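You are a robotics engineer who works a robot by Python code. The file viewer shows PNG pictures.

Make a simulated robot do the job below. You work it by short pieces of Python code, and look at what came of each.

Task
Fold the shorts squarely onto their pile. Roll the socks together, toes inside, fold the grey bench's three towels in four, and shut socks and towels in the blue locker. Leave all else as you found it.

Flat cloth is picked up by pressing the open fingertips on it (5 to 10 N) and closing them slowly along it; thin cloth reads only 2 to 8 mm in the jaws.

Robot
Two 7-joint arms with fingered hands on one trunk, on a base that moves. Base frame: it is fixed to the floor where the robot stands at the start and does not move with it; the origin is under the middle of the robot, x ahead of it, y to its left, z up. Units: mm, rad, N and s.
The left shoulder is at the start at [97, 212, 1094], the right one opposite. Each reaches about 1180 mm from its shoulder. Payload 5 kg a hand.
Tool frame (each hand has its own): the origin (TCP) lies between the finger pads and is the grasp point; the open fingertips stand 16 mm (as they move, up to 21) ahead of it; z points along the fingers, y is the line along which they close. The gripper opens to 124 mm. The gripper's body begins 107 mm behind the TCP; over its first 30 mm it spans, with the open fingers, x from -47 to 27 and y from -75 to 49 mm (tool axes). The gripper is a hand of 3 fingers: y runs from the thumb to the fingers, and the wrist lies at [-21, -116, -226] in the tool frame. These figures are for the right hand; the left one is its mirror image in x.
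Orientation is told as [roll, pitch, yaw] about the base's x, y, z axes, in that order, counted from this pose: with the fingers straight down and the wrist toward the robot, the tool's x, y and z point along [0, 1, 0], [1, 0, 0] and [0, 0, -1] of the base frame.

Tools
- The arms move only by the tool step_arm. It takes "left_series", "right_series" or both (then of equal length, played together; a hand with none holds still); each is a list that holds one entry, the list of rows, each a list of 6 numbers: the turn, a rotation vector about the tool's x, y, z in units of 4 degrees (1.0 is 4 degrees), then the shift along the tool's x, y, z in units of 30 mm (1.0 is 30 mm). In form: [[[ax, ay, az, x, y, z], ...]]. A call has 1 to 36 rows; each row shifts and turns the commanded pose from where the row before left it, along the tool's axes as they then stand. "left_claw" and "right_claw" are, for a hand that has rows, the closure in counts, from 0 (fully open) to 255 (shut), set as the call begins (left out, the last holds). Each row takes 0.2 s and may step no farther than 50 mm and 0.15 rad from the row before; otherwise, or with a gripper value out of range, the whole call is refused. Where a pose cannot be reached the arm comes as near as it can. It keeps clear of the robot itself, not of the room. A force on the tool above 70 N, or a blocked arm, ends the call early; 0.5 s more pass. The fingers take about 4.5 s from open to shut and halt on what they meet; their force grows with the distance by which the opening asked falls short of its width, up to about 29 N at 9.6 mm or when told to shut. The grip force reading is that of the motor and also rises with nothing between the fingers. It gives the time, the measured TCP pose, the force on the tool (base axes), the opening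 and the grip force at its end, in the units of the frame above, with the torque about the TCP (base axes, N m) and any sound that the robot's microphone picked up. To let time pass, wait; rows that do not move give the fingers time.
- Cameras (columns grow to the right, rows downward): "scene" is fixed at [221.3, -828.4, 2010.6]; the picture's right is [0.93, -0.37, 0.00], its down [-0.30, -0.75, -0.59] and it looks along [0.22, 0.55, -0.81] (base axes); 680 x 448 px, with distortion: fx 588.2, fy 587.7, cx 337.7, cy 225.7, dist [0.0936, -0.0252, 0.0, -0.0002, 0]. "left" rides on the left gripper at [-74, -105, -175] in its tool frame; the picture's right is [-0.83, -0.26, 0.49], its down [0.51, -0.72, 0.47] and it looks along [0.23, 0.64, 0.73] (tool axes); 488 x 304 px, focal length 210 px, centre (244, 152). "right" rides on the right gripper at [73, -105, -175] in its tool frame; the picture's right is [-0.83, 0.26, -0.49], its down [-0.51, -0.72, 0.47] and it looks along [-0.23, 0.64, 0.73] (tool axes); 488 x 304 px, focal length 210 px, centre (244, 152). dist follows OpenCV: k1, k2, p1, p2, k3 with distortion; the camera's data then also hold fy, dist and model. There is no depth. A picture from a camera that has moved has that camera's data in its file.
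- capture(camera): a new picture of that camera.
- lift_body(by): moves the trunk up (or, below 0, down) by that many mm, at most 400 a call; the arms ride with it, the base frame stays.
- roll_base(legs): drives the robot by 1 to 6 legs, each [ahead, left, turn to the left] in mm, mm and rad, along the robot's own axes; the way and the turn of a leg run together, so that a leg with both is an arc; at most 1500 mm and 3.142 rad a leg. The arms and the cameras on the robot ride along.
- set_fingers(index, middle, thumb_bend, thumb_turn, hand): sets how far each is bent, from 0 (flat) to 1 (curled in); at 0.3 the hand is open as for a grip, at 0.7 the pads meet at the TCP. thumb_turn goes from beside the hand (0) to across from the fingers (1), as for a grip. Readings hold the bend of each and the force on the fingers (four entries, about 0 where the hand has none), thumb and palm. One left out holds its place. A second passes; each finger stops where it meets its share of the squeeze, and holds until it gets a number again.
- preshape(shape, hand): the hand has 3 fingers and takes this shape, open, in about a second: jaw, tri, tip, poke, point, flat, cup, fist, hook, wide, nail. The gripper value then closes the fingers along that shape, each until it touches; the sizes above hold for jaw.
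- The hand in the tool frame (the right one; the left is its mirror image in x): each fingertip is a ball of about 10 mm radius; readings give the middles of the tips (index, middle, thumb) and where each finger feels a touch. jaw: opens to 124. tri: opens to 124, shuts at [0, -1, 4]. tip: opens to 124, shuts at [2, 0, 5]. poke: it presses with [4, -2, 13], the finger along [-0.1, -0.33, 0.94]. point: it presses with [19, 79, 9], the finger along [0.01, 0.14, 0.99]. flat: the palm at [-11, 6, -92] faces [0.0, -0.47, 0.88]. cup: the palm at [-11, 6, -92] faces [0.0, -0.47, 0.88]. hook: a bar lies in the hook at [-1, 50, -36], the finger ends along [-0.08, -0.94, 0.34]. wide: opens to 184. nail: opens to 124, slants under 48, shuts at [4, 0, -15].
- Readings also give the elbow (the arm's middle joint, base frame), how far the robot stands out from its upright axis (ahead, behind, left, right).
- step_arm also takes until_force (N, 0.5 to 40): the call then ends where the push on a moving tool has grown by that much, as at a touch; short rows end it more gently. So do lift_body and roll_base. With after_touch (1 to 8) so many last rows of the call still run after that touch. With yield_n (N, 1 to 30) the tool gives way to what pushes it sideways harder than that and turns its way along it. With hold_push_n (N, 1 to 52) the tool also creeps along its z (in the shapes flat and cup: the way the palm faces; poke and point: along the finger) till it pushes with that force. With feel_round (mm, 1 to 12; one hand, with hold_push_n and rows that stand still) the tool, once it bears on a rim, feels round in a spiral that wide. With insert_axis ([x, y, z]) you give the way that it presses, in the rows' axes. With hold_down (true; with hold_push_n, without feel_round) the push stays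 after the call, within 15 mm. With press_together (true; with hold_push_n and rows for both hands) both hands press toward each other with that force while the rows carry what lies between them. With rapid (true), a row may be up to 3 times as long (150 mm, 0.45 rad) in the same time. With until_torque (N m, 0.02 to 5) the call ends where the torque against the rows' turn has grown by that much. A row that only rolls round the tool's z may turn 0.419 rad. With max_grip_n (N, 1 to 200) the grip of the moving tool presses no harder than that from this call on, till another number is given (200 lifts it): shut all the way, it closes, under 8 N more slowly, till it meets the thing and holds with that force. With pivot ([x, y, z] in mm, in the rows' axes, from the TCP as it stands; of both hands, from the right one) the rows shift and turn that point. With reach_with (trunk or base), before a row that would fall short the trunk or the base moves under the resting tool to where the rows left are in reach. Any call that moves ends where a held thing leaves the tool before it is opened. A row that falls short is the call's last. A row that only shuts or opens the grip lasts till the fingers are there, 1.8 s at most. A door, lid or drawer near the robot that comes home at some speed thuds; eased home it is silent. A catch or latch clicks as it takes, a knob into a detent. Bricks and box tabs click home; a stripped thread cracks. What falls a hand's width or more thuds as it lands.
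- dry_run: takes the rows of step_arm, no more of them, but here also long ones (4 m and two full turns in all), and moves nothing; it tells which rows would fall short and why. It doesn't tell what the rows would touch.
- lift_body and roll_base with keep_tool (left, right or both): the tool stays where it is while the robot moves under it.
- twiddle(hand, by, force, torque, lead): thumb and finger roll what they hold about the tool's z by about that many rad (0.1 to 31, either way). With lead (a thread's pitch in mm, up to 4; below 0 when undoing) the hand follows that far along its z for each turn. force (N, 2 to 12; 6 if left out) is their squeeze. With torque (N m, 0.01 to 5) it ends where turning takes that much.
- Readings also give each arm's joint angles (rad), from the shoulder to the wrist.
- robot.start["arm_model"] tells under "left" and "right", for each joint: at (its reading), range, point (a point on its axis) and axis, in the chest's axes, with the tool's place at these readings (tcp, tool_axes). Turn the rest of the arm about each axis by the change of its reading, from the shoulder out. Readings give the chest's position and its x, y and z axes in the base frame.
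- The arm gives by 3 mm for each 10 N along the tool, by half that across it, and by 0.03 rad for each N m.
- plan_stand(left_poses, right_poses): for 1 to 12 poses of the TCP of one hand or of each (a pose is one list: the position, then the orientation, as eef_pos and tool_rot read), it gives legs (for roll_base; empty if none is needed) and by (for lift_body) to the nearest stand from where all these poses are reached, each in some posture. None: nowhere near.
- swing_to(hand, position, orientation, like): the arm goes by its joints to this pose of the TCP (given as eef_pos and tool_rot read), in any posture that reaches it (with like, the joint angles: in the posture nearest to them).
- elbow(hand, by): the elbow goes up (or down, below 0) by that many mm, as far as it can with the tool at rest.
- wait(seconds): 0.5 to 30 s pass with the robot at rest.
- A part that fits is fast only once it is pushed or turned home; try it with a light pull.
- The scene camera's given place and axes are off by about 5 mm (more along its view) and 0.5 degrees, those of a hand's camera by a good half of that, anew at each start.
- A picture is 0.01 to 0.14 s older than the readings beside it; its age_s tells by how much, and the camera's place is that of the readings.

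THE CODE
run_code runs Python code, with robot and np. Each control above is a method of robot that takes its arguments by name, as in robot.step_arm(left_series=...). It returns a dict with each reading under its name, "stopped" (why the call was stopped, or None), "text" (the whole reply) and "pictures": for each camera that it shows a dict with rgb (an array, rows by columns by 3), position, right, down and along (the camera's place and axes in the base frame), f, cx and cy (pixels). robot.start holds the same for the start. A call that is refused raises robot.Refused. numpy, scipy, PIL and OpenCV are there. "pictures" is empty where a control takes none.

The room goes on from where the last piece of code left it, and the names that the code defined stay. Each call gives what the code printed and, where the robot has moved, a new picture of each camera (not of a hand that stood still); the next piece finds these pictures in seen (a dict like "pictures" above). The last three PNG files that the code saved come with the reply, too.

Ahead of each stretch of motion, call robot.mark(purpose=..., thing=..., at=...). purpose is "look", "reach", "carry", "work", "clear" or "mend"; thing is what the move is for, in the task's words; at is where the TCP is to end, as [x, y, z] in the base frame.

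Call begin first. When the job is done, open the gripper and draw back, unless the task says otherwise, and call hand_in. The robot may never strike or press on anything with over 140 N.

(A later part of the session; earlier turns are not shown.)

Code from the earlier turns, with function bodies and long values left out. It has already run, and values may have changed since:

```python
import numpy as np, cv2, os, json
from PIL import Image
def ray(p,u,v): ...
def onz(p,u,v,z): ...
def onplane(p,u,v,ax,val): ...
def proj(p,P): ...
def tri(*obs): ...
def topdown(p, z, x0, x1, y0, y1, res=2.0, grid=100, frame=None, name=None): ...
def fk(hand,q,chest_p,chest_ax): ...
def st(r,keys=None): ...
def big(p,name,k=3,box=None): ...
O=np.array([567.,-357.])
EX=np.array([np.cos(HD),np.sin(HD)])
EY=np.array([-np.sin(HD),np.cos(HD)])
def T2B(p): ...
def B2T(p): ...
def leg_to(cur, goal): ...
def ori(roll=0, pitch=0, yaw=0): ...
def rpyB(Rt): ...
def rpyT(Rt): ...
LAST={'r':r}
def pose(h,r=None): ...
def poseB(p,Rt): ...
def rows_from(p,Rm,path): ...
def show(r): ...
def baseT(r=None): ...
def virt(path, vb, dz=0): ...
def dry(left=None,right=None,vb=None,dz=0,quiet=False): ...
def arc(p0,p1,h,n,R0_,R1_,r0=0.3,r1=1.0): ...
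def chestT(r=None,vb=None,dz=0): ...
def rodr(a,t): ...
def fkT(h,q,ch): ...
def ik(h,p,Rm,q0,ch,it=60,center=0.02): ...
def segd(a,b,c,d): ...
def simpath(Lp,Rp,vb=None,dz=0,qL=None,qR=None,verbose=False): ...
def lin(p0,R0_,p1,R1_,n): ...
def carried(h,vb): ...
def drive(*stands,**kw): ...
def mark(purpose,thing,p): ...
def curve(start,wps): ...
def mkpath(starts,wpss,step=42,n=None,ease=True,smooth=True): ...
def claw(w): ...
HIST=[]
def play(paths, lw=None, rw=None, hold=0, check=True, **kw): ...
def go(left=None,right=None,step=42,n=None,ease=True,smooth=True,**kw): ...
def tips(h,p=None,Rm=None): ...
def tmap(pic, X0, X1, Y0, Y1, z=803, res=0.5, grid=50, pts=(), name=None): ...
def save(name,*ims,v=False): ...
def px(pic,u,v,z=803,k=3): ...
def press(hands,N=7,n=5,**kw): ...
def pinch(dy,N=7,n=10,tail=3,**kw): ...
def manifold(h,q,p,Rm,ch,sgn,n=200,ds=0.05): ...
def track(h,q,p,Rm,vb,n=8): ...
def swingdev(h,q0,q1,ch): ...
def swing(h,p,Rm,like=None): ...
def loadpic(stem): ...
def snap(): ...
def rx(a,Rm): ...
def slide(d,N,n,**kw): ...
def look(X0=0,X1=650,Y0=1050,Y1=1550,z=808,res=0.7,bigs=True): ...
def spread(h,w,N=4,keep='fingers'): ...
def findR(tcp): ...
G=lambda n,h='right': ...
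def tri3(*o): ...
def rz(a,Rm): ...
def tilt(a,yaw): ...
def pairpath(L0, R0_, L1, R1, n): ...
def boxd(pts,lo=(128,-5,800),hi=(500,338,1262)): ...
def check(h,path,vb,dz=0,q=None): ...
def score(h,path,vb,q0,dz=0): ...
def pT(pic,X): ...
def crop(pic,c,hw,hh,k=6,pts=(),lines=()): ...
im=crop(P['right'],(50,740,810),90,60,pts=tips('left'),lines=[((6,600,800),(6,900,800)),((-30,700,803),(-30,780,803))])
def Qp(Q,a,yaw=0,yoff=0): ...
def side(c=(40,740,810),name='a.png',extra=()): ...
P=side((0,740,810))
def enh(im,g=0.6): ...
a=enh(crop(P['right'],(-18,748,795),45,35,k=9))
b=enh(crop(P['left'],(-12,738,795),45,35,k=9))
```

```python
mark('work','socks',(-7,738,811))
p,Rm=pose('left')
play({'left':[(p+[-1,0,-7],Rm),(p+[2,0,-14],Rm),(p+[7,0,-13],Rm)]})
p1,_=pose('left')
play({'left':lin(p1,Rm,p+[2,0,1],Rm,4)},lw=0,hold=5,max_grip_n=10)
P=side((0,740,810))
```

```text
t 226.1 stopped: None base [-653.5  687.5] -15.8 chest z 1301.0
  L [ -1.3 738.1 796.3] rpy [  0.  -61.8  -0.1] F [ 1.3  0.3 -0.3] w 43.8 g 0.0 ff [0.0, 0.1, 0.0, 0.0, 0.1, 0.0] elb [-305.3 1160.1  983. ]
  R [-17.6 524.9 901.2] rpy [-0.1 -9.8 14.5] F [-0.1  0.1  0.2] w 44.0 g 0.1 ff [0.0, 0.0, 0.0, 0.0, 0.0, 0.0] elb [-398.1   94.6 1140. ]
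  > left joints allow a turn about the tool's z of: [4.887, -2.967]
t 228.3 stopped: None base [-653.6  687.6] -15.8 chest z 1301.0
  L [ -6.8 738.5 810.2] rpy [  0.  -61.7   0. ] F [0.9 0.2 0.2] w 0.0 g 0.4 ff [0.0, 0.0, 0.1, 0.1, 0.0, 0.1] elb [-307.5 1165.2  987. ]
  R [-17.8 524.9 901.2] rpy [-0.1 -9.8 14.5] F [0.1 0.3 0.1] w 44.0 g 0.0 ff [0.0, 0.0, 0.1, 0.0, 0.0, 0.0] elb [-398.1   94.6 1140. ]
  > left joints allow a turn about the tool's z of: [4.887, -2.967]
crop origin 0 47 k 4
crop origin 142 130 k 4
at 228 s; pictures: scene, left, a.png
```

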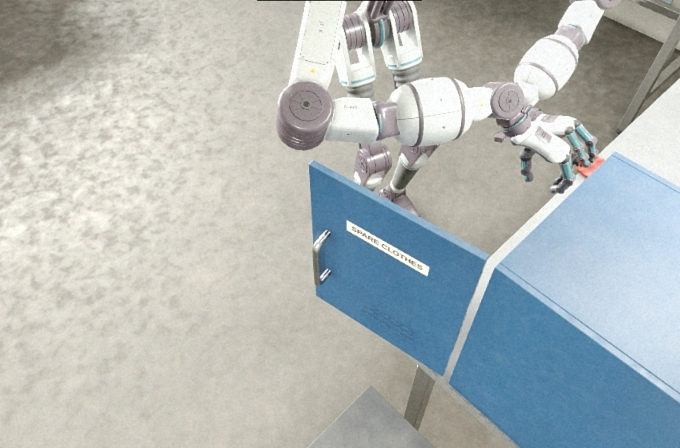

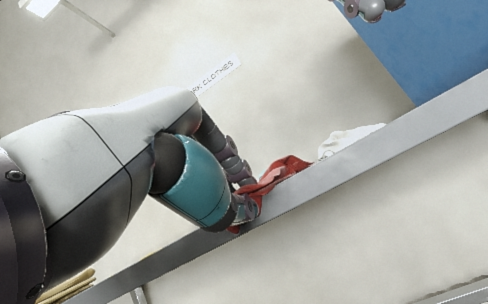

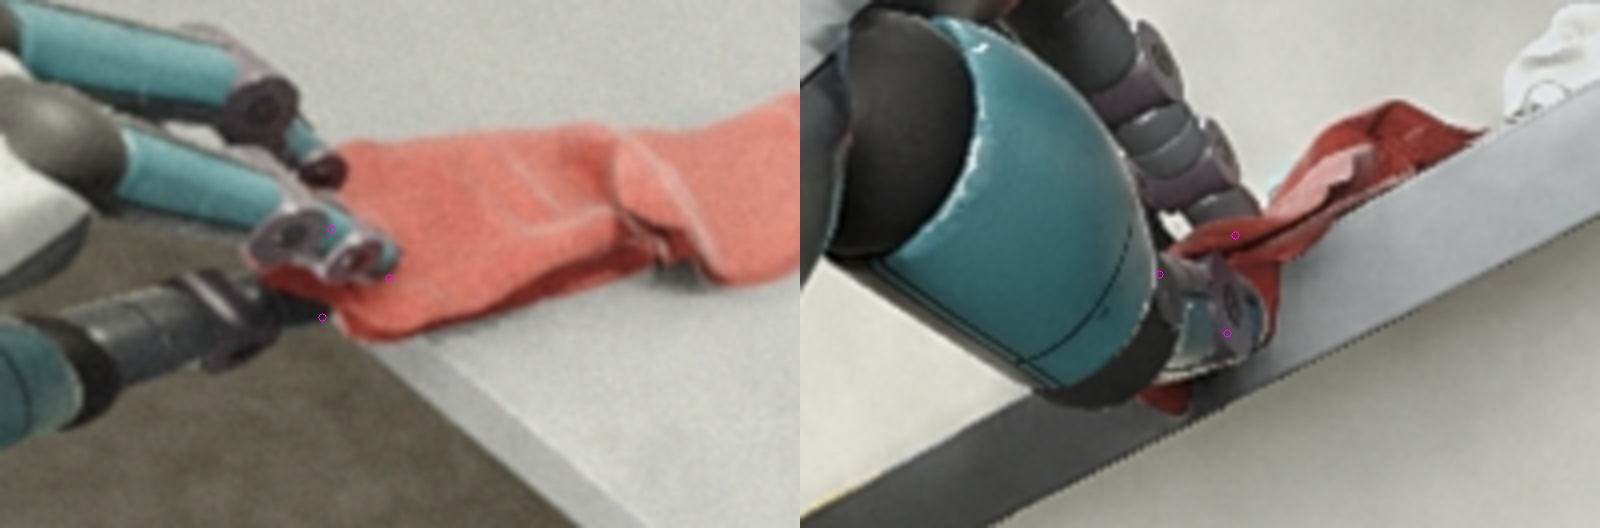

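```python
a=enh(crop(P['right'],(-10,748,805),45,35,k=9));b=enh(crop(P['left'],(-8,738,802),45,35,k=9))
save('a.png',a,b)
print([(r['time'],r['left_width'],r['left_gripper_force']) for r in HIST if r['left_width']<8][-14:])
print(LAST['r']['left_fingertips']);print([l for l in LAST['r']['text'].split('\n') if l.startswith('left')])
```

```text
crop origin 31 79 k 9
crop origin 200 168 k 9
[(35.5, 0.0, 29.3), (49.8, 0.0, 28.9), (53.8, 0.0, 29.2), (57.3, 0.0, 29.3), (92.5, 5.6, 0.2), (93.7, 5.6, 0.0), (152.7, 1.4, 29.3), (157.9, 0.8, 28.9), (166.6, 0.6, 29.5), (168.6, 0.4, 28.8), (190.0, 0.0, 28.9), (194.1, 0.0, 29.1), (228.3, 0.0, 0.4)]
[[-9.1, 6.7, 6.2], [14.7, 7.1, 5.4], [0.2, -17.8, 3.8]]
['left_eef_pos: [1246.7, -68.1, 810.2]', 'left_tool_rot: [0.0, -1.077, -1.178]', 'left_ft_force: [0.5, -0.8, 0.2]', 'left_mean force: [0.46, -0.8, -0.26]', 'left_ft_torque: [-0.05, 0.0, -0.03]', 'left_width: 0.0', 'left_gripper_force: 0.4', 'left_shape: jaw', 'left_bend: [0.69, 0.7, 0.68, 1.0]', 'left_finger forces: [0.0, 0.0, 0.1, 0.1, 0.0, 0.1]', 'left_fingertips: [[-9.1, 6.7, 6.2], [14.7, 7.1, 5.4], [0.2, -17.8, 3.8]]', 'left_joint angles: [0.813, 0.857, -1.408, 1.977, -1.152, -1.559, 1.908]', 'left_elbow: [1525.8, 373.0, 987.0]', "left joints allow a turn about the tool's z of: [4.887, -2.967]"]
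at 228 s; pictures: a.png
```

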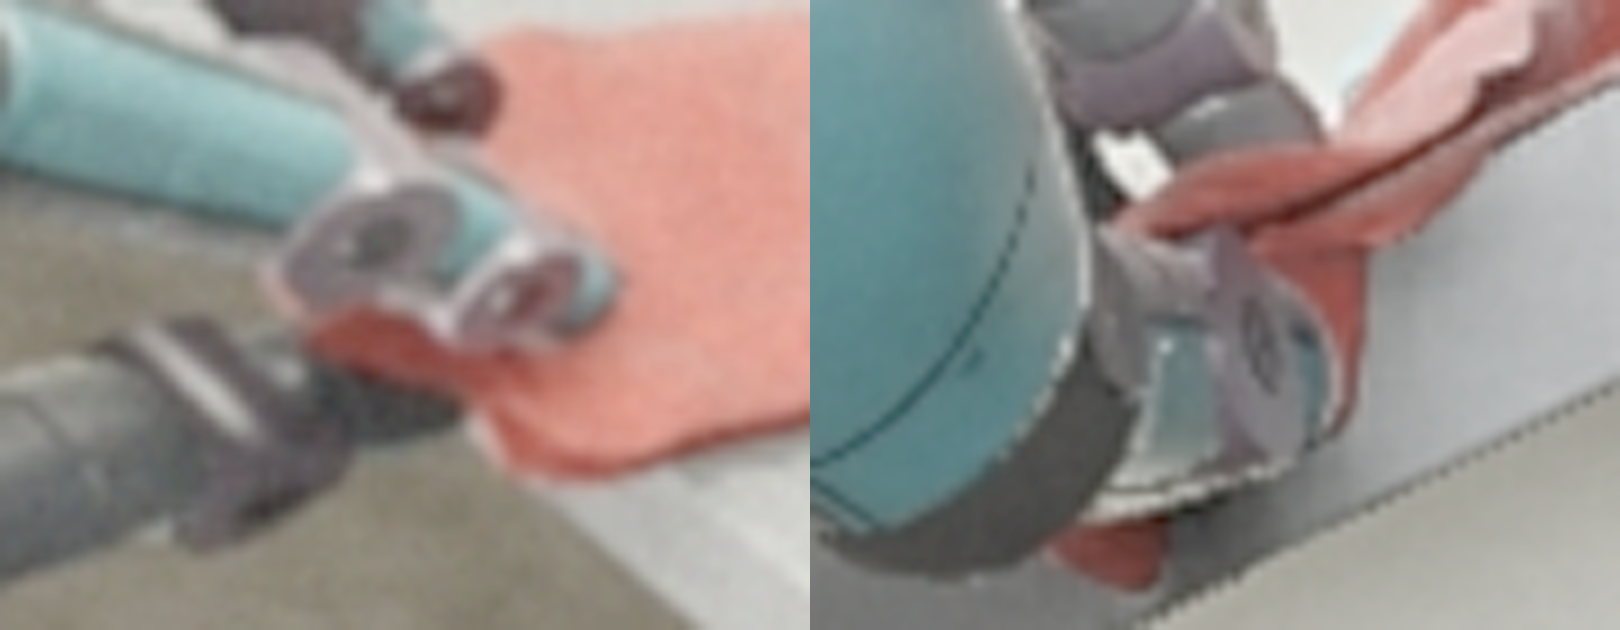

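```python
print([(r['time'],r['left_fingertips']) for r in HIST if r['left_width']<2][-4:])
p,Rm=pose('left')
play({'left':[(p,Rm)]*2},lw=0,max_grip_n=200)
print(LAST['r']['left_fingertips'])
mark('work','socks',(48,736,833))
go(left=[Qp((0,738,822),42),Qp((12,737,835),15)],ease=False)
P=side((10,740,820))
```

```text
[(168.6, [[-11.3, 7.8, 4.8], [15.4, 8.2, 5.3], [2.3, -14.1, 2.4]]), (190.0, [[-11.5, 5.2, 5.3], [15.8, 1.9, 4.0], [-1.5, -10.2, 4.4]]), (194.1, [[-11.5, 5.2, 5.3], [15.8, 1.9, 4.0], [-1.5, -10.2, 4.4]]), (228.3, [[-9.1, 6.7, 6.2], [14.7, 7.1, 5.4], [0.2, -17.8, 3.8]])]
t 229.1 stopped: None base [-653.6  687.6] -15.8 chest z 1301.0
  L [ -7.1 738.5 810.1] rpy [  0.  -61.7   0. ] F [-2.   0.2 -0.4] w 0.0 g 29.7 ff [0.0, 0.0, 0.0, 0.1, 0.0, 0.1] elb [-307.5 1165.2  987. ]
  R [-17.9 524.9 901.1] rpy [-0.1 -9.8 14.5] F [0.  0.  0.2] w 44.0 g 0.0 ff [0.0, 0.0, 0.0, 0.0, 0.1, 0.0] elb [-398.1   94.6 1140. ]
  > left joints allow a turn about the tool's z of: [4.887, -2.967]
[[-8.1, 6.1, 5.7], [15.1, 5.1, 4.0], [-0.2, -15.0, 4.5]]
t 231.5 stopped: None base [-653.5  687.5] -15.8 chest z 1301.1
  L [ 10.7 736.4 839.1] rpy [  0.4 -15.3  -0.1] F [ 0.5  0.1 -0.4] w 0.0 g 28.4 ff [0.1, 0.1, 0.1, 0.0, 0.0, 0.0] elb [-253.3 1188.3 1063.1]
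  R [-17.5 524.8 900.7] rpy [-0.1 -9.8 14.5] F [0.9 0.5 0.1] w 44.0 g 0.0 ff [0.1, 0.1, 0.0, 0.0, 0.1, 0.1] elb [-398.1   94.6 1140. ]
  > left joints allow a turn about the tool's z of: [5.061, -0.698]
crop origin 0 39 k 4
crop origin 149 141 k 4
at 232 s; pictures: scene, left, a.png
```

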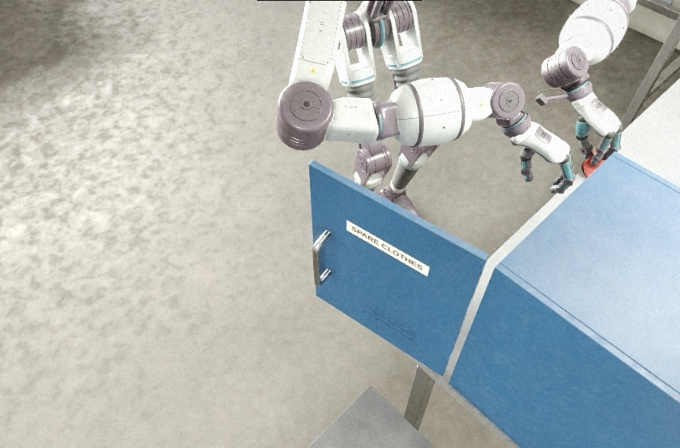

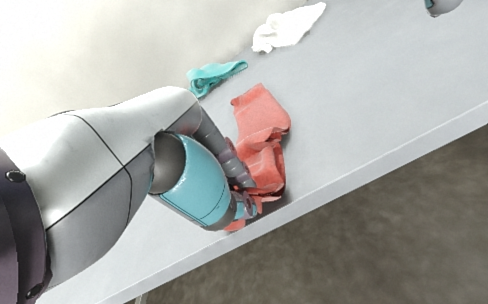

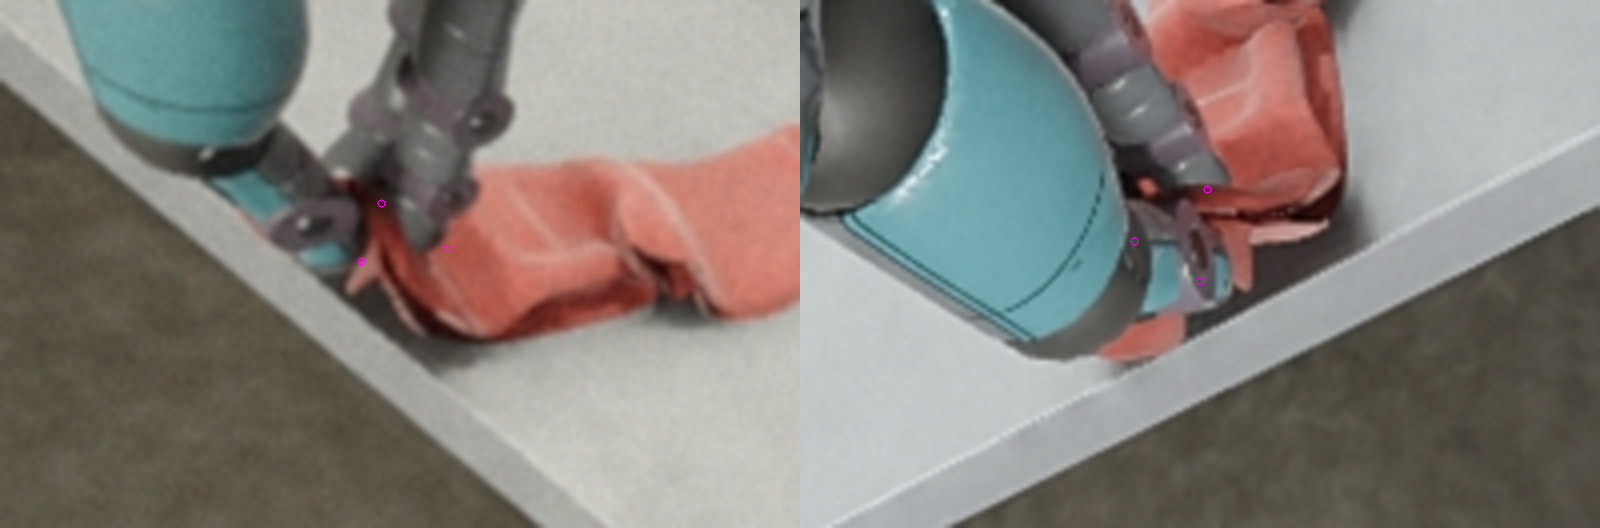

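```python
go(left=[Qp((38,736,839),-15),Qp((58,734,830),-44)],ease=False)
P=side((40,740,820))
```

```text
t 234.3 stopped: None base [-653.5  687.5] -15.8 chest z 1301.5
  L [ 61.5 734.  832.5] rpy [-0.2 44.4 -0.1] F [-0.   0.7  0.5] w 0.0 g 28.9 ff [0.1, 0.0, 0.0, 0.0, 0.0, 0.0] elb [-161.7 1083.4 1080.1]
  R [-17.7 524.8 901. ] rpy [-0.1 -9.8 14.5] F [0.4 0.4 0.1] w 44.0 g 0.1 ff [0.0, 0.0, 0.0, 0.1, 0.0, 0.1] elb [-398.1   94.6 1140. ]
  > left joints allow a turn about the tool's z of: [2.094, -1.92]
crop origin 16 32 k 4
crop origin 150 144 k 4
at 234 s; pictures: scene, left, a.png
```

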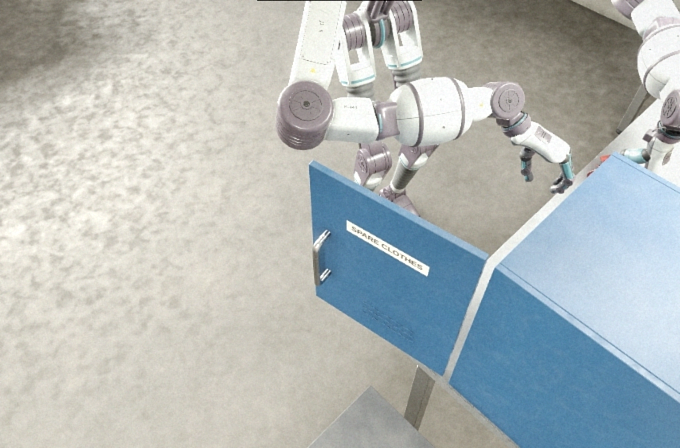

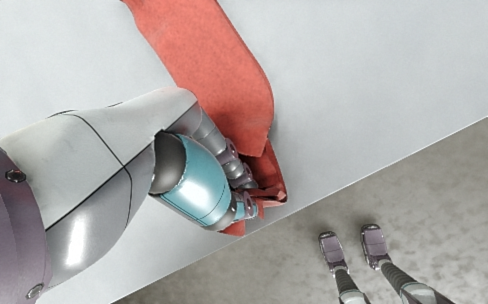

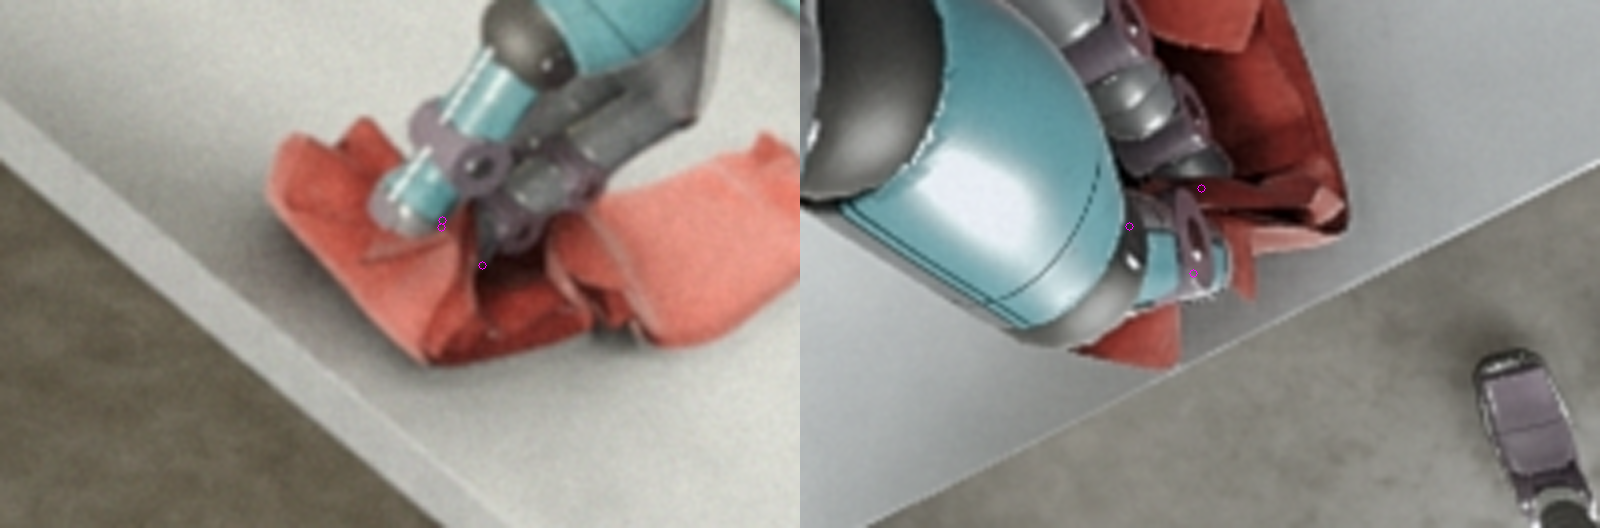

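```python
def byThumb(c,a,w,yaw=0):
    Rm=tilt(a,yaw);return np.array(c,float)-4*Rm[:,2]+(10.5+w/2)*Rm[:,1],Rm
def byFing(c,a,w,yaw=0):
    Rm=tilt(a,yaw);return np.array(c,float)-4.5*Rm[:,2]-(10+w/2)*Rm[:,1],Rm
seq=[byFing((68,734,822),-44,0),byFing((71,734,823),-44,0),byFing((76,734,826),-43,4),byFing((82,734,831),-40,9),byFing((88,734,836),-35,15),
     byFing((95,734,840),-28,20),byFing((102,734,843),-20,26),byFing((108,734,844),-13,31),byFing((114,734,843),-6,37),byFing((120,734,840),-1,42),byFing((124,734,834),0,44),byFing((125,734,827),0,44)]
for p,Rm in seq: print(p, p+Rm@[0,-10,4])
play({'left':seq},lw=44)
P=side((60,740,815))
```

```text
[ 63.9 734.  832.2] [ 54.  734.  836.3]
[ 66.9 734.  833.2] [ 57.  734.  837.3]
[ 70.3 734.  837.5] [ 60.3 734.  841.4]
[ 73.8 734.  843.8] [ 63.6 734.  847.1]
[ 76.2 734.  849.7] [ 65.8 734.  852.2]
[ 79.5 734.  853.4] [ 68.7 734.  854.5]
[ 81.9 734.  855.1] [ 71.2 734.  854.8]
[ 84.2 734.  854.1] [ 73.5 734.  852.5]
[ 86.1 734.  850.5] [ 75.8 734.  847.5]
[ 89.1 734.  845. ] [ 79.  734.  841.2]
[ 92.  734.  838.5] [ 82.  734.  834.5]
[ 93.  734.  831.5] [ 83.  734.  827.5]
t 237.3 stopped: None base [-653.5  687.5] -15.8 chest z 1300.7
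  L [ 92.6 733.9 831.2] rpy [0.  0.1 0. ] F [0.6 0.1 0.3] w 45.6 g 0.0 ff [0.1, 0.0, 0.0, 0.1, 0.0, 0.1] elb [-211.  1155.7 1079. ]
  R [-17.7 524.8 901.2] rpy [-0.1 -9.8 14.5] F [0.5 0.7 0.1] w 44.0 g 0.1 ff [0.0, 0.0, 0.0, 0.0, 0.1, 0.0] elb [-398.1   94.6 1140. ]
  > left joints allow a turn about the tool's z of: [4.014, -1.745]
crop origin 27 31 k 4
crop origin 153 166 k 4
at 237 s; pictures: scene, left, a.png
```

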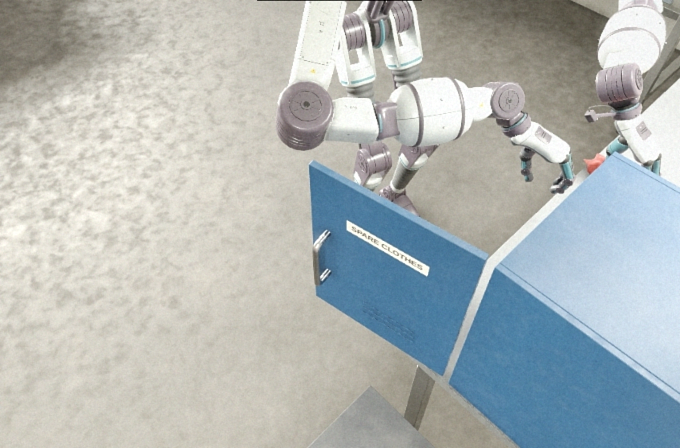

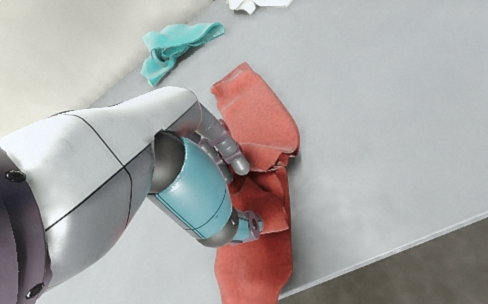

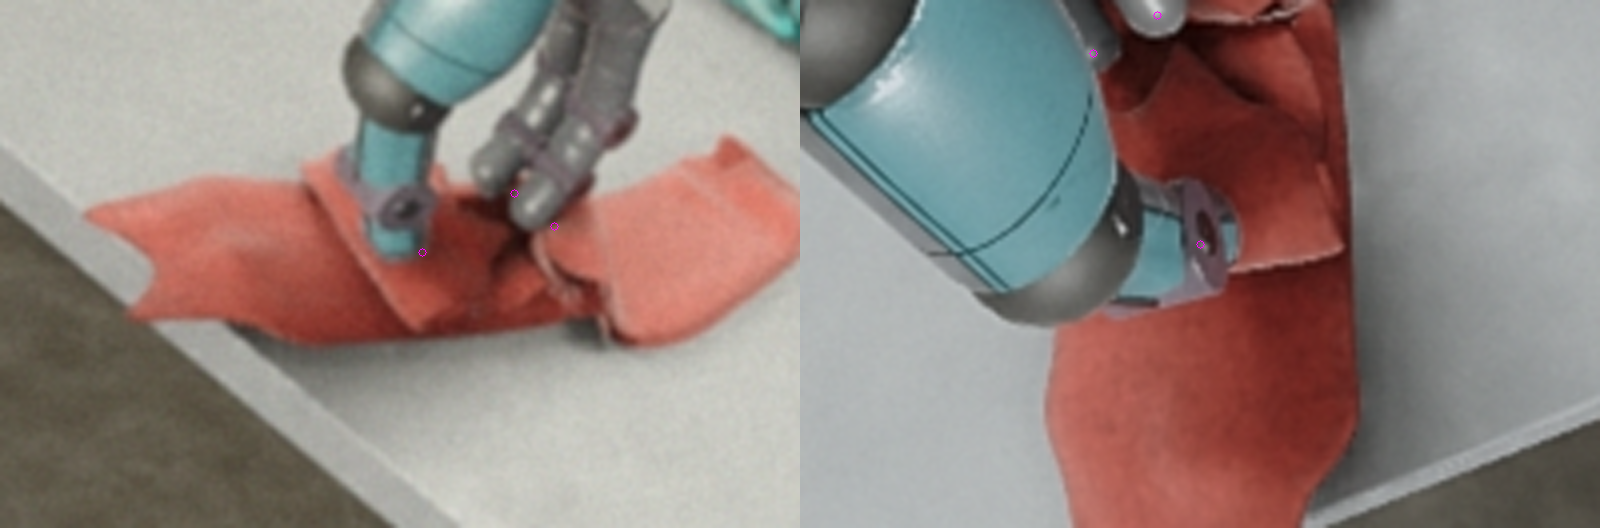

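```python
for z in(803,810,817): print(z,[px(P['right'],u,v,z,k=1) for u,v in((48.3,84.8),(59,110.5),(65.8,98.5),(132,113.5),(102.5,72.5))])
print('L', [px(P['left'],153+(u-800)/4,166+v/4,z,k=1) for u,v,z in((1343,248,812),(1360,420,805),(1048,400,805),(1188,40,812))])
save('a.png',tmap(P['left'],-50,250,620,850,z=808,res=0.5,pts=tips('left')),tmap(P['right'],-50,250,620,850,z=808,res=0.5,pts=tips('left')))
```

```text
803 [array([ -1.9, 805.1, 803. ]), array([-20. , 762.7, 803. ]), array([ -0.9, 777.3, 803. ]), array([ 52.4, 719.7, 803. ]), array([ 78.2, 807.3, 803. ])]
810 [array([ -6.4, 798.3, 810. ]), array([-24. , 757.2, 810. ]), array([ -5.4, 771.4, 810. ]), array([ 46.4, 715.4, 810. ]), array([ 71.4, 800.5, 810. ])]
817 [array([-11. , 791.6, 817. ]), array([-28.1, 751.6, 817. ]), array([-10. , 765.4, 817. ]), array([ 40.3, 711. , 817. ]), array([ 64.7, 793.7, 817. ])]
L [array([ 50. , 706.5, 812. ]), array([ 18.3, 719.3, 805. ]), array([ 49.9, 796.9, 805. ]), array([121.6, 725.2, 812. ])]
at 237 s; pictures: a.png
```

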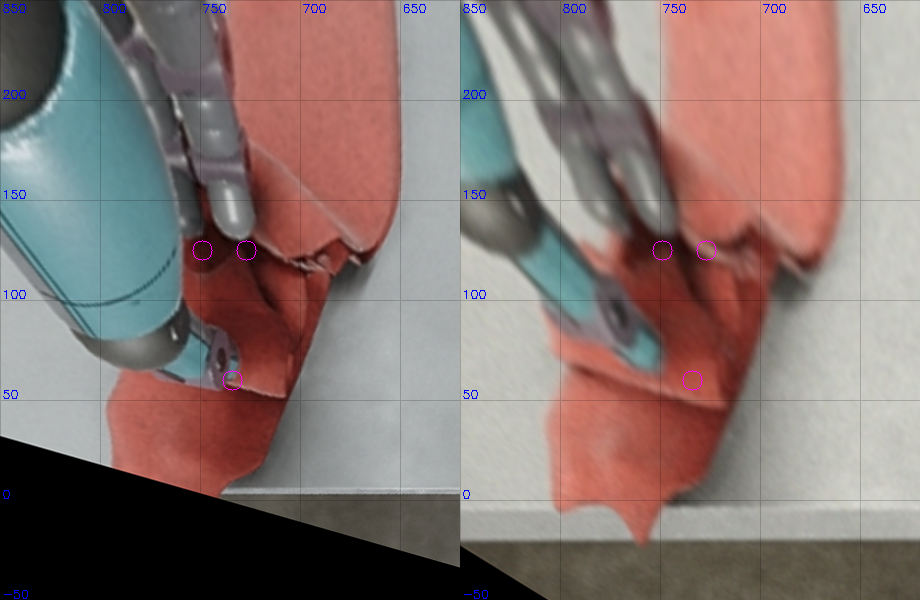

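```python
mark('mend','socks',(-9,763,811))
p,Rm=pose('left')
play({'left':[(p+[1,1,-4],Rm),(p+[2,2,-8],Rm)]})
press(['left'],6,4)
slide({'left':(-18,0)},5,4)
p,Rm=pose('left')
go(left=[(p+[-8,3,26],tilt(3,-3)),((-8,760,852),tilt(22,-10)),((-40,769,828),tilt(48,-14)),((-32,768,814),tilt(60,-15)),Qp((-4,761,808),62,-15)],step=30,lw=44)
P=side((0,755,810))
```

```text
t 238.0 stopped: None base [-653.6  687.6] -15.8 chest z 1300.7
  L [ 95.  736.3 823.1] rpy [0.  0.1 0.1] F [ 0.   0.1 -0.1] w 45.6 g 0.1 ff [0.0, 0.0, 0.0, 0.1, 0.0, 0.0] elb [-213.1 1155.4 1076. ]
  R [-17.8 524.9 901.1] rpy [-0.1 -9.8 14.5] F [0.5 0.8 0. ] w 44.0 g 0.0 ff [0.0, 0.0, 0.1, 0.1, 0.0, 0.1] elb [-398.2   94.7 1139. ]
  > left joints allow a turn about the tool's z of: [4.014, -1.745]
t 239.3 stopped: None base [-653.5  687.5] -15.8 chest z 1300.7
  L [ 95.1 735.8 818.9] rpy [0.  0.1 0.1] F [0.3 0.1 5.9] w 44.4 g 0.1 ff [0.0, 0.0, 0.0, 0.0, 0.1, 0.1] elb [-213.3 1154.5 1073.9]
  R [-18.2 524.8 901. ] rpy [-0.1 -9.8 14.5] F [0.5 0.7 0.1] w 44.0 g 0.0 ff [0.1, 0.0, 0.1, 0.0, 0.0, 0.0] elb [-398.2   94.7 1139. ]
  > left joints allow a turn about the tool's z of: [4.014, -1.745]
t 240.6 stopped: None base [-653.6  687.6] -15.8 chest z 1300.7
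  L [ 77.1 736.5 818.8] rpy [0.  0.  0.1] F [ 0.8 -0.3  4. ] w 45.0 g 0.1 ff [0.1, 0.0, 0.0, 0.0, 0.1, 0.0] elb [-219.3 1160.6 1073.3]
  R [-18.2 524.8 901.4] rpy [-0.1 -9.8 14.5] F [ 0.1  0.7 -0.1] w 44.0 g 0.0 ff [0.0, 0.0, 0.1, 0.0, 0.0, 0.0] elb [-398.2   94.7 1139. ]
  > left joints allow a turn about the tool's z of: [4.014, -1.745]
t 244.0 stopped: None base [-653.6  687.6] -15.8 chest z 1301.7
  L [ -8.  762.2 807.9] rpy [ -0.2 -62.1 -15. ] F [ 0.5  0.5 -0.3] w 44.0 g 0.1 ff [0.1, 0.0, 0.1, 0.0, 0.1, 0.0] elb [-348.9 1224.6 1022.1]
  R [-17.9 525.  901.3] rpy [-0.1 -9.8 14.5] F [ 0.4  0.9 -0.3] w 44.0 g 0.1 ff [0.0, 0.0, 0.0, 0.1, 0.0, 0.0] elb [-397.9   94.6 1139.7]
  > left joints allow a turn about the tool's z of: [1.571, -3.665]
crop origin 0 39 k 4
crop origin 147 124 k 4
at 244 s; pictures: scene, left, a.png
```

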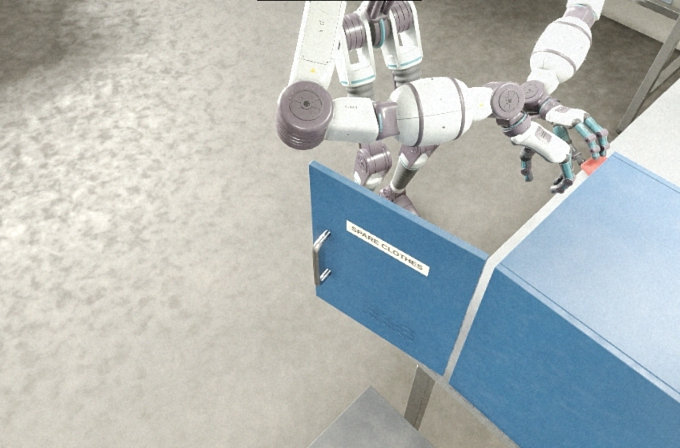

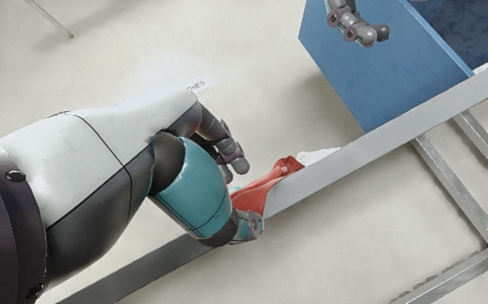

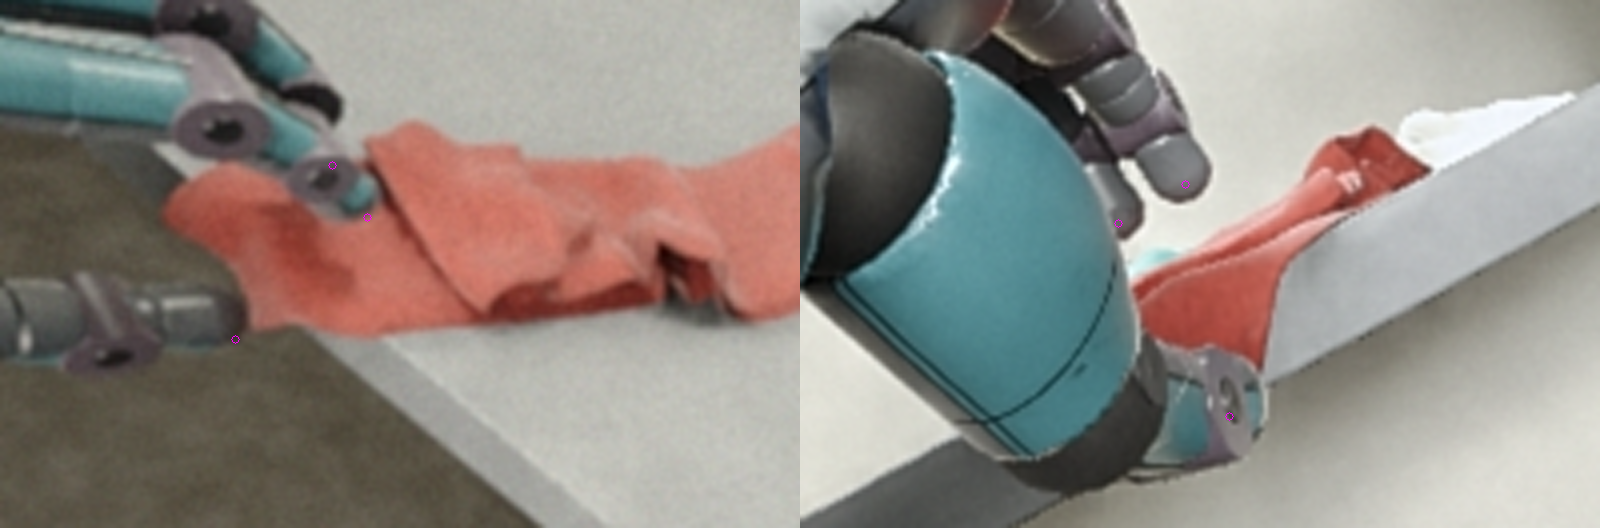

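```python
a=enh(crop(P['right'],(-10,770,800),45,35,k=9),0.8);b=enh(crop(P['left'],(-8,755,798),45,35,k=9),0.8)
save('a.png',a,b)
```

```text
crop origin 18 70 k 9
crop origin 207 166 k 9
at 244 s; pictures: a.png
```

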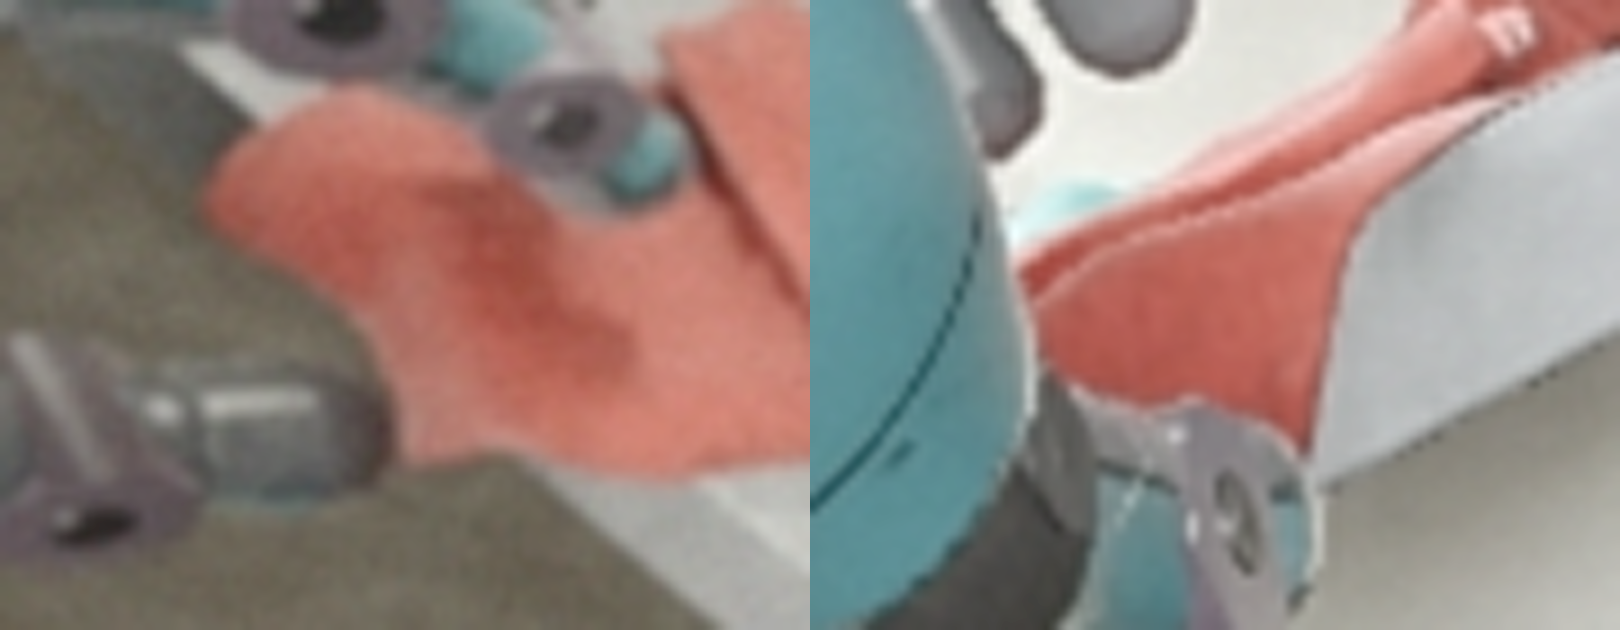

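```python
seq=[byThumb(c,62,44,-15) for c in((-18,764,771),(-13,763,767),(-7,762,769),(-7,762,777),(-10,763,785),(-15,764,792),(-16,764,796))]
play({'left':seq})
P=snap()
a=enh(crop(P['right'],(-10,770,800),45,35,k=9),0.8);b=enh(crop(P['left'],(-8,755,802),45,35,k=9),0.8)
save('a.png',a,b)
```

```text
t 245.9 stopped: None base [-653.5  687.5] -15.8 chest z 1300.8
  L [ -4.6 760.8 826.6] rpy [ -0.1 -62.  -15. ] F [ 0.8  0.3 -0.4] w 43.2 g 0.0 ff [0.0, 0.0, 0.0, 0.1, 0.0, 0.1] elb [-344.3 1230.5 1030.1]
  R [-17.7 524.8 901. ] rpy [-0.1 -9.8 14.5] F [0.5 0.7 0.2] w 44.0 g 0.0 ff [0.0, 0.0, 0.0, 0.0, 0.1, 0.0] elb [-398.3   94.5 1139. ]
  > left joints allow a turn about the tool's z of: [1.571, -3.491]
crop origin 17 70 k 9
crop origin 213 181 k 9
at 246 s; pictures: scene, left, a.png
```

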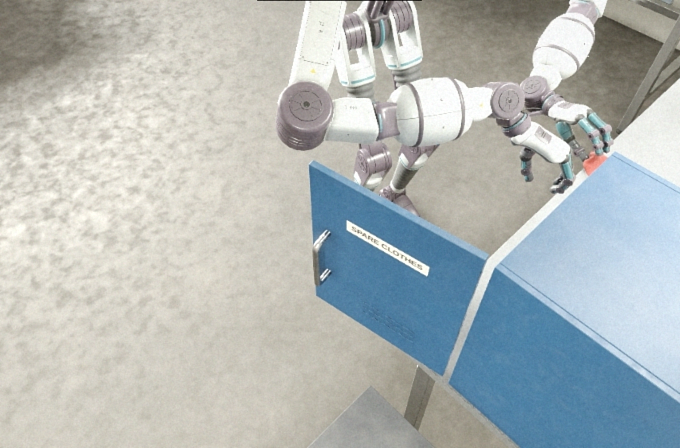

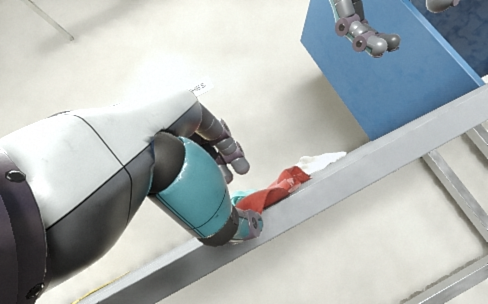

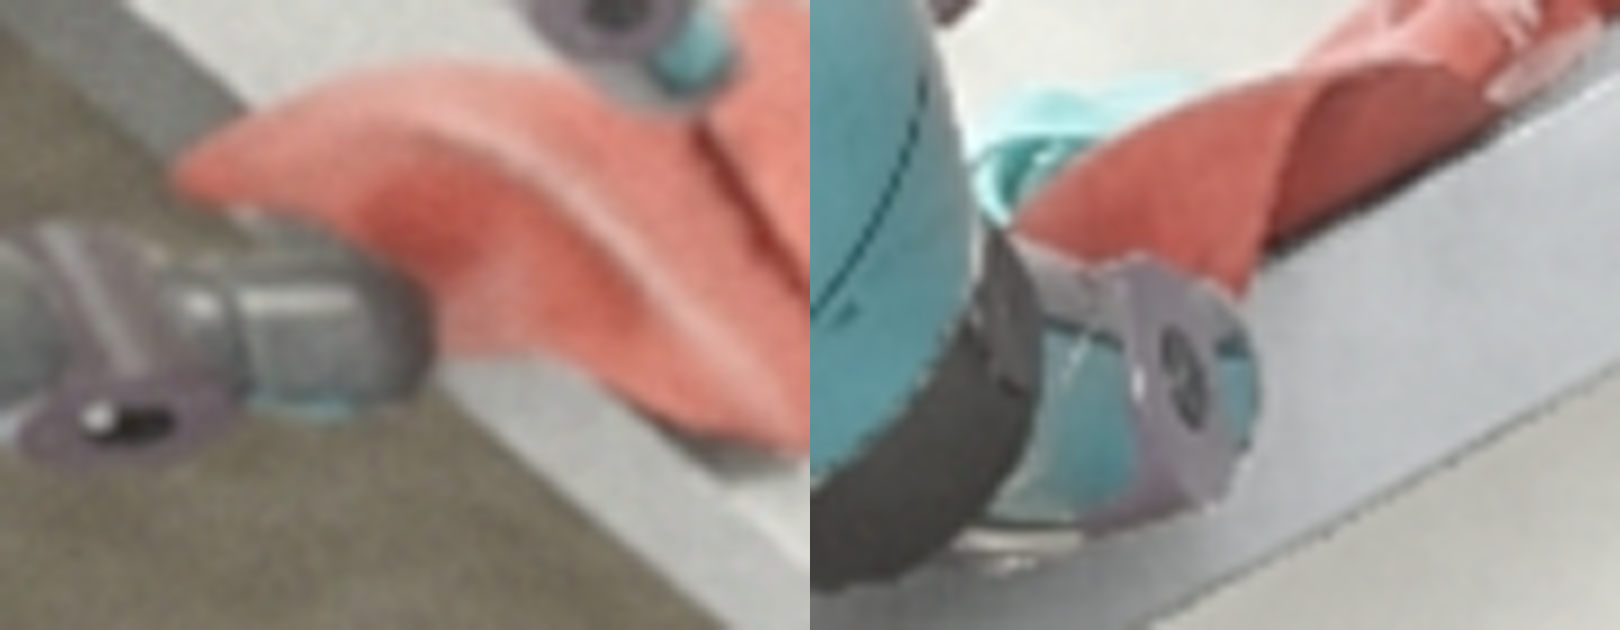

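```python
ws=[44,42,37,31,26,20,15,9,4,0,0,0]
aa=[55,48,42,37,35,35,35,35,35,35,35,35]
cs=[np.array([-16,764,796])+(np.array([-6,762,805])-[-16,764,796])*min(1,i/8) for i in range(12)]
play({'left':[byThumb(c,a,w,-15) for c,a,w in zip(cs,aa,ws)]},lw=0)
go(left=[Qp((10,760,832),18,-15),Qp((30,755,848),0,-15)],ease=False)
P=side((30,755,820))
```

```text
t 248.7 stopped: None base [-653.7  687.5] -15.8 chest z 1300.7
  L [ -0.3 760.1 814.7] rpy [  0.1 -35.  -14.8] F [-0.4 -0.2  2.1] w 0.0 g 28.8 ff [0.0, 0.0, 0.0, 0.0, 0.2, 0.0] elb [-318.1 1244.4 1074.1]
  R [-18.1 524.8 901.1] rpy [-0.1 -9.8 14.5] F [0.4 0.6 0.3] w 44.0 g 0.1 ff [0.0, 0.0, 0.1, 0.0, 0.0, 0.0] elb [-398.3   94.5 1139. ]
  > left joints allow a turn about the tool's z of: [1.745, -2.793]
t 250.3 stopped: None base [-653.6  687.6] -15.8 chest z 1301.1
  L [ 30.  756.1 852.7] rpy [  0.   -0.1 -14.9] F [0.  0.3 0. ] w 0.0 g 29.0 ff [0.0, 0.0, 0.1, 0.1, 0.0, 0.0] elb [-240.5 1214.5 1125.1]
  R [-18.1 525.2 901.3] rpy [-0.1 -9.8 14.5] F [0.5 0.4 0.2] w 44.0 g 0.1 ff [0.0, 0.0, 0.0, 0.0, 0.0, 0.1] elb [-398.2   94.5 1140.1]
  > left joints allow a turn about the tool's z of: [4.014, -1.92]
crop origin 2 27 k 4
crop origin 157 138 k 4
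at 250 s; pictures: scene, left, a.png
```

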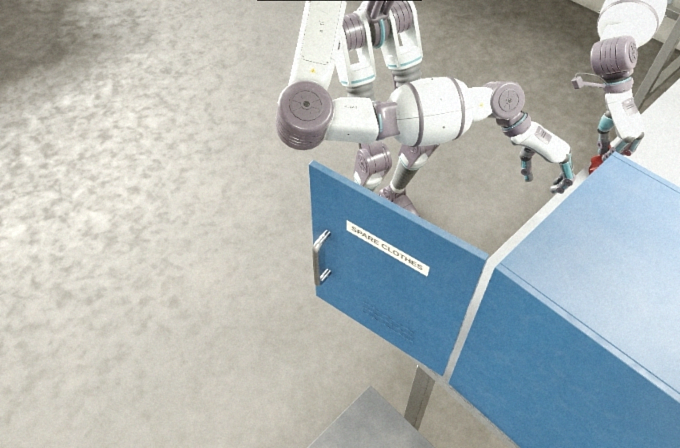

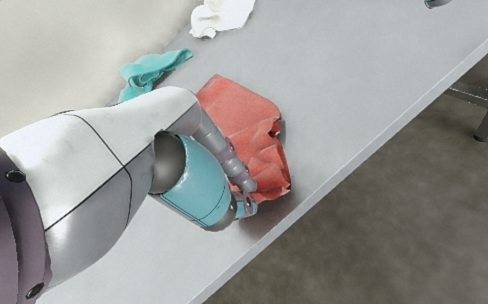

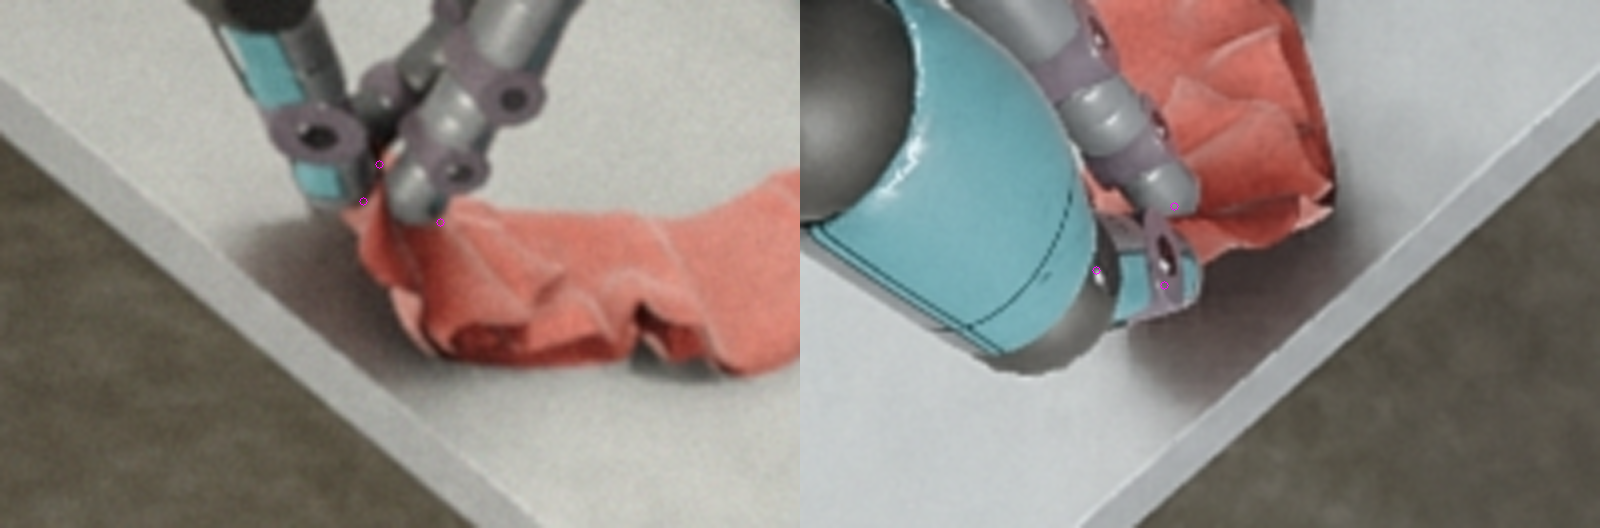

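```python
mark('work','socks',(112,733,822))
go(left=[Qp((62,747,847),-20,-15),Qp((90,740,831),-38,-15)],ease=False)
def release(c0,c1,a0,yaw,w1=44):
    ws=[0,0,4,9,15,20,26,31,37,42,44,44];ws=[min(w,w1) for w in ws]
    aa=[a0,a0*0.95,a0*0.8,a0*0.6,a0*0.38,a0*0.2,0,3,3,2,0,0]
    fr=[0,0,0,0.05,0.1,0.15,0.25,0.4,0.55,0.7,0.85,1]
    c0=np.array(c0,float);c1=np.array(c1,float)
    return play({'left':[byThumb(c0+(c1-c0)*f,a,w,yaw) for f,a,w in zip(fr,aa,ws)]},lw=w1)
c0=tips('left')[2];print(c0)
release(c0,(82,742,822),-38,-15)
P=side((70,745,815))
```

```text
t 251.9 stopped: None base [-653.6  687.6] -15.8 chest z 1300.6
  L [ 92.7 738.6 834.6] rpy [  0.1  38.2 -14.9] F [0.  0.6 0.8] w 0.0 g 29.2 ff [0.1, 0.0, 0.1, 0.0, 0.0, 0.0] elb [-142.  1081.5 1116. ]
  R [-18.2 525.2 901.7] rpy [-0.1 -9.8 14.5] F [0.4 0.3 0.1] w 44.0 g 0.0 ff [0.0, 0.1, 0.1, 0.0, 0.0, 0.0] elb [-398.1   94.6 1139. ]
  > left joints allow a turn about the tool's z of: [1.92, -2.094]
[ 80.4 741.6 840.1]
t 254.6 stopped: None base [-653.6  687.6] -15.8 chest z 1301.5
  L [113.6 733.7 825.1] rpy [ -0.2  -0.1 -15.2] F [-0.3 -0.1  0.4] w 44.6 g 0.1 ff [0.0, 0.0, 0.0, 0.0, 0.0, 0.1] elb [-206.3 1169.  1106. ]
  R [-17.8 525.1 901. ] rpy [-0.1 -9.8 14.5] F [0.2 0.5 0.1] w 44.0 g 0.1 ff [0.1, 0.0, 0.0, 0.0, 0.0, 0.0] elb [-398.2   94.7 1140. ]
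  > left joints allow a turn about the tool's z of: [3.665, -2.094]
crop origin 30 27 k 4
crop origin 160 172 k 4
at 255 s; pictures: scene, left, a.png
```

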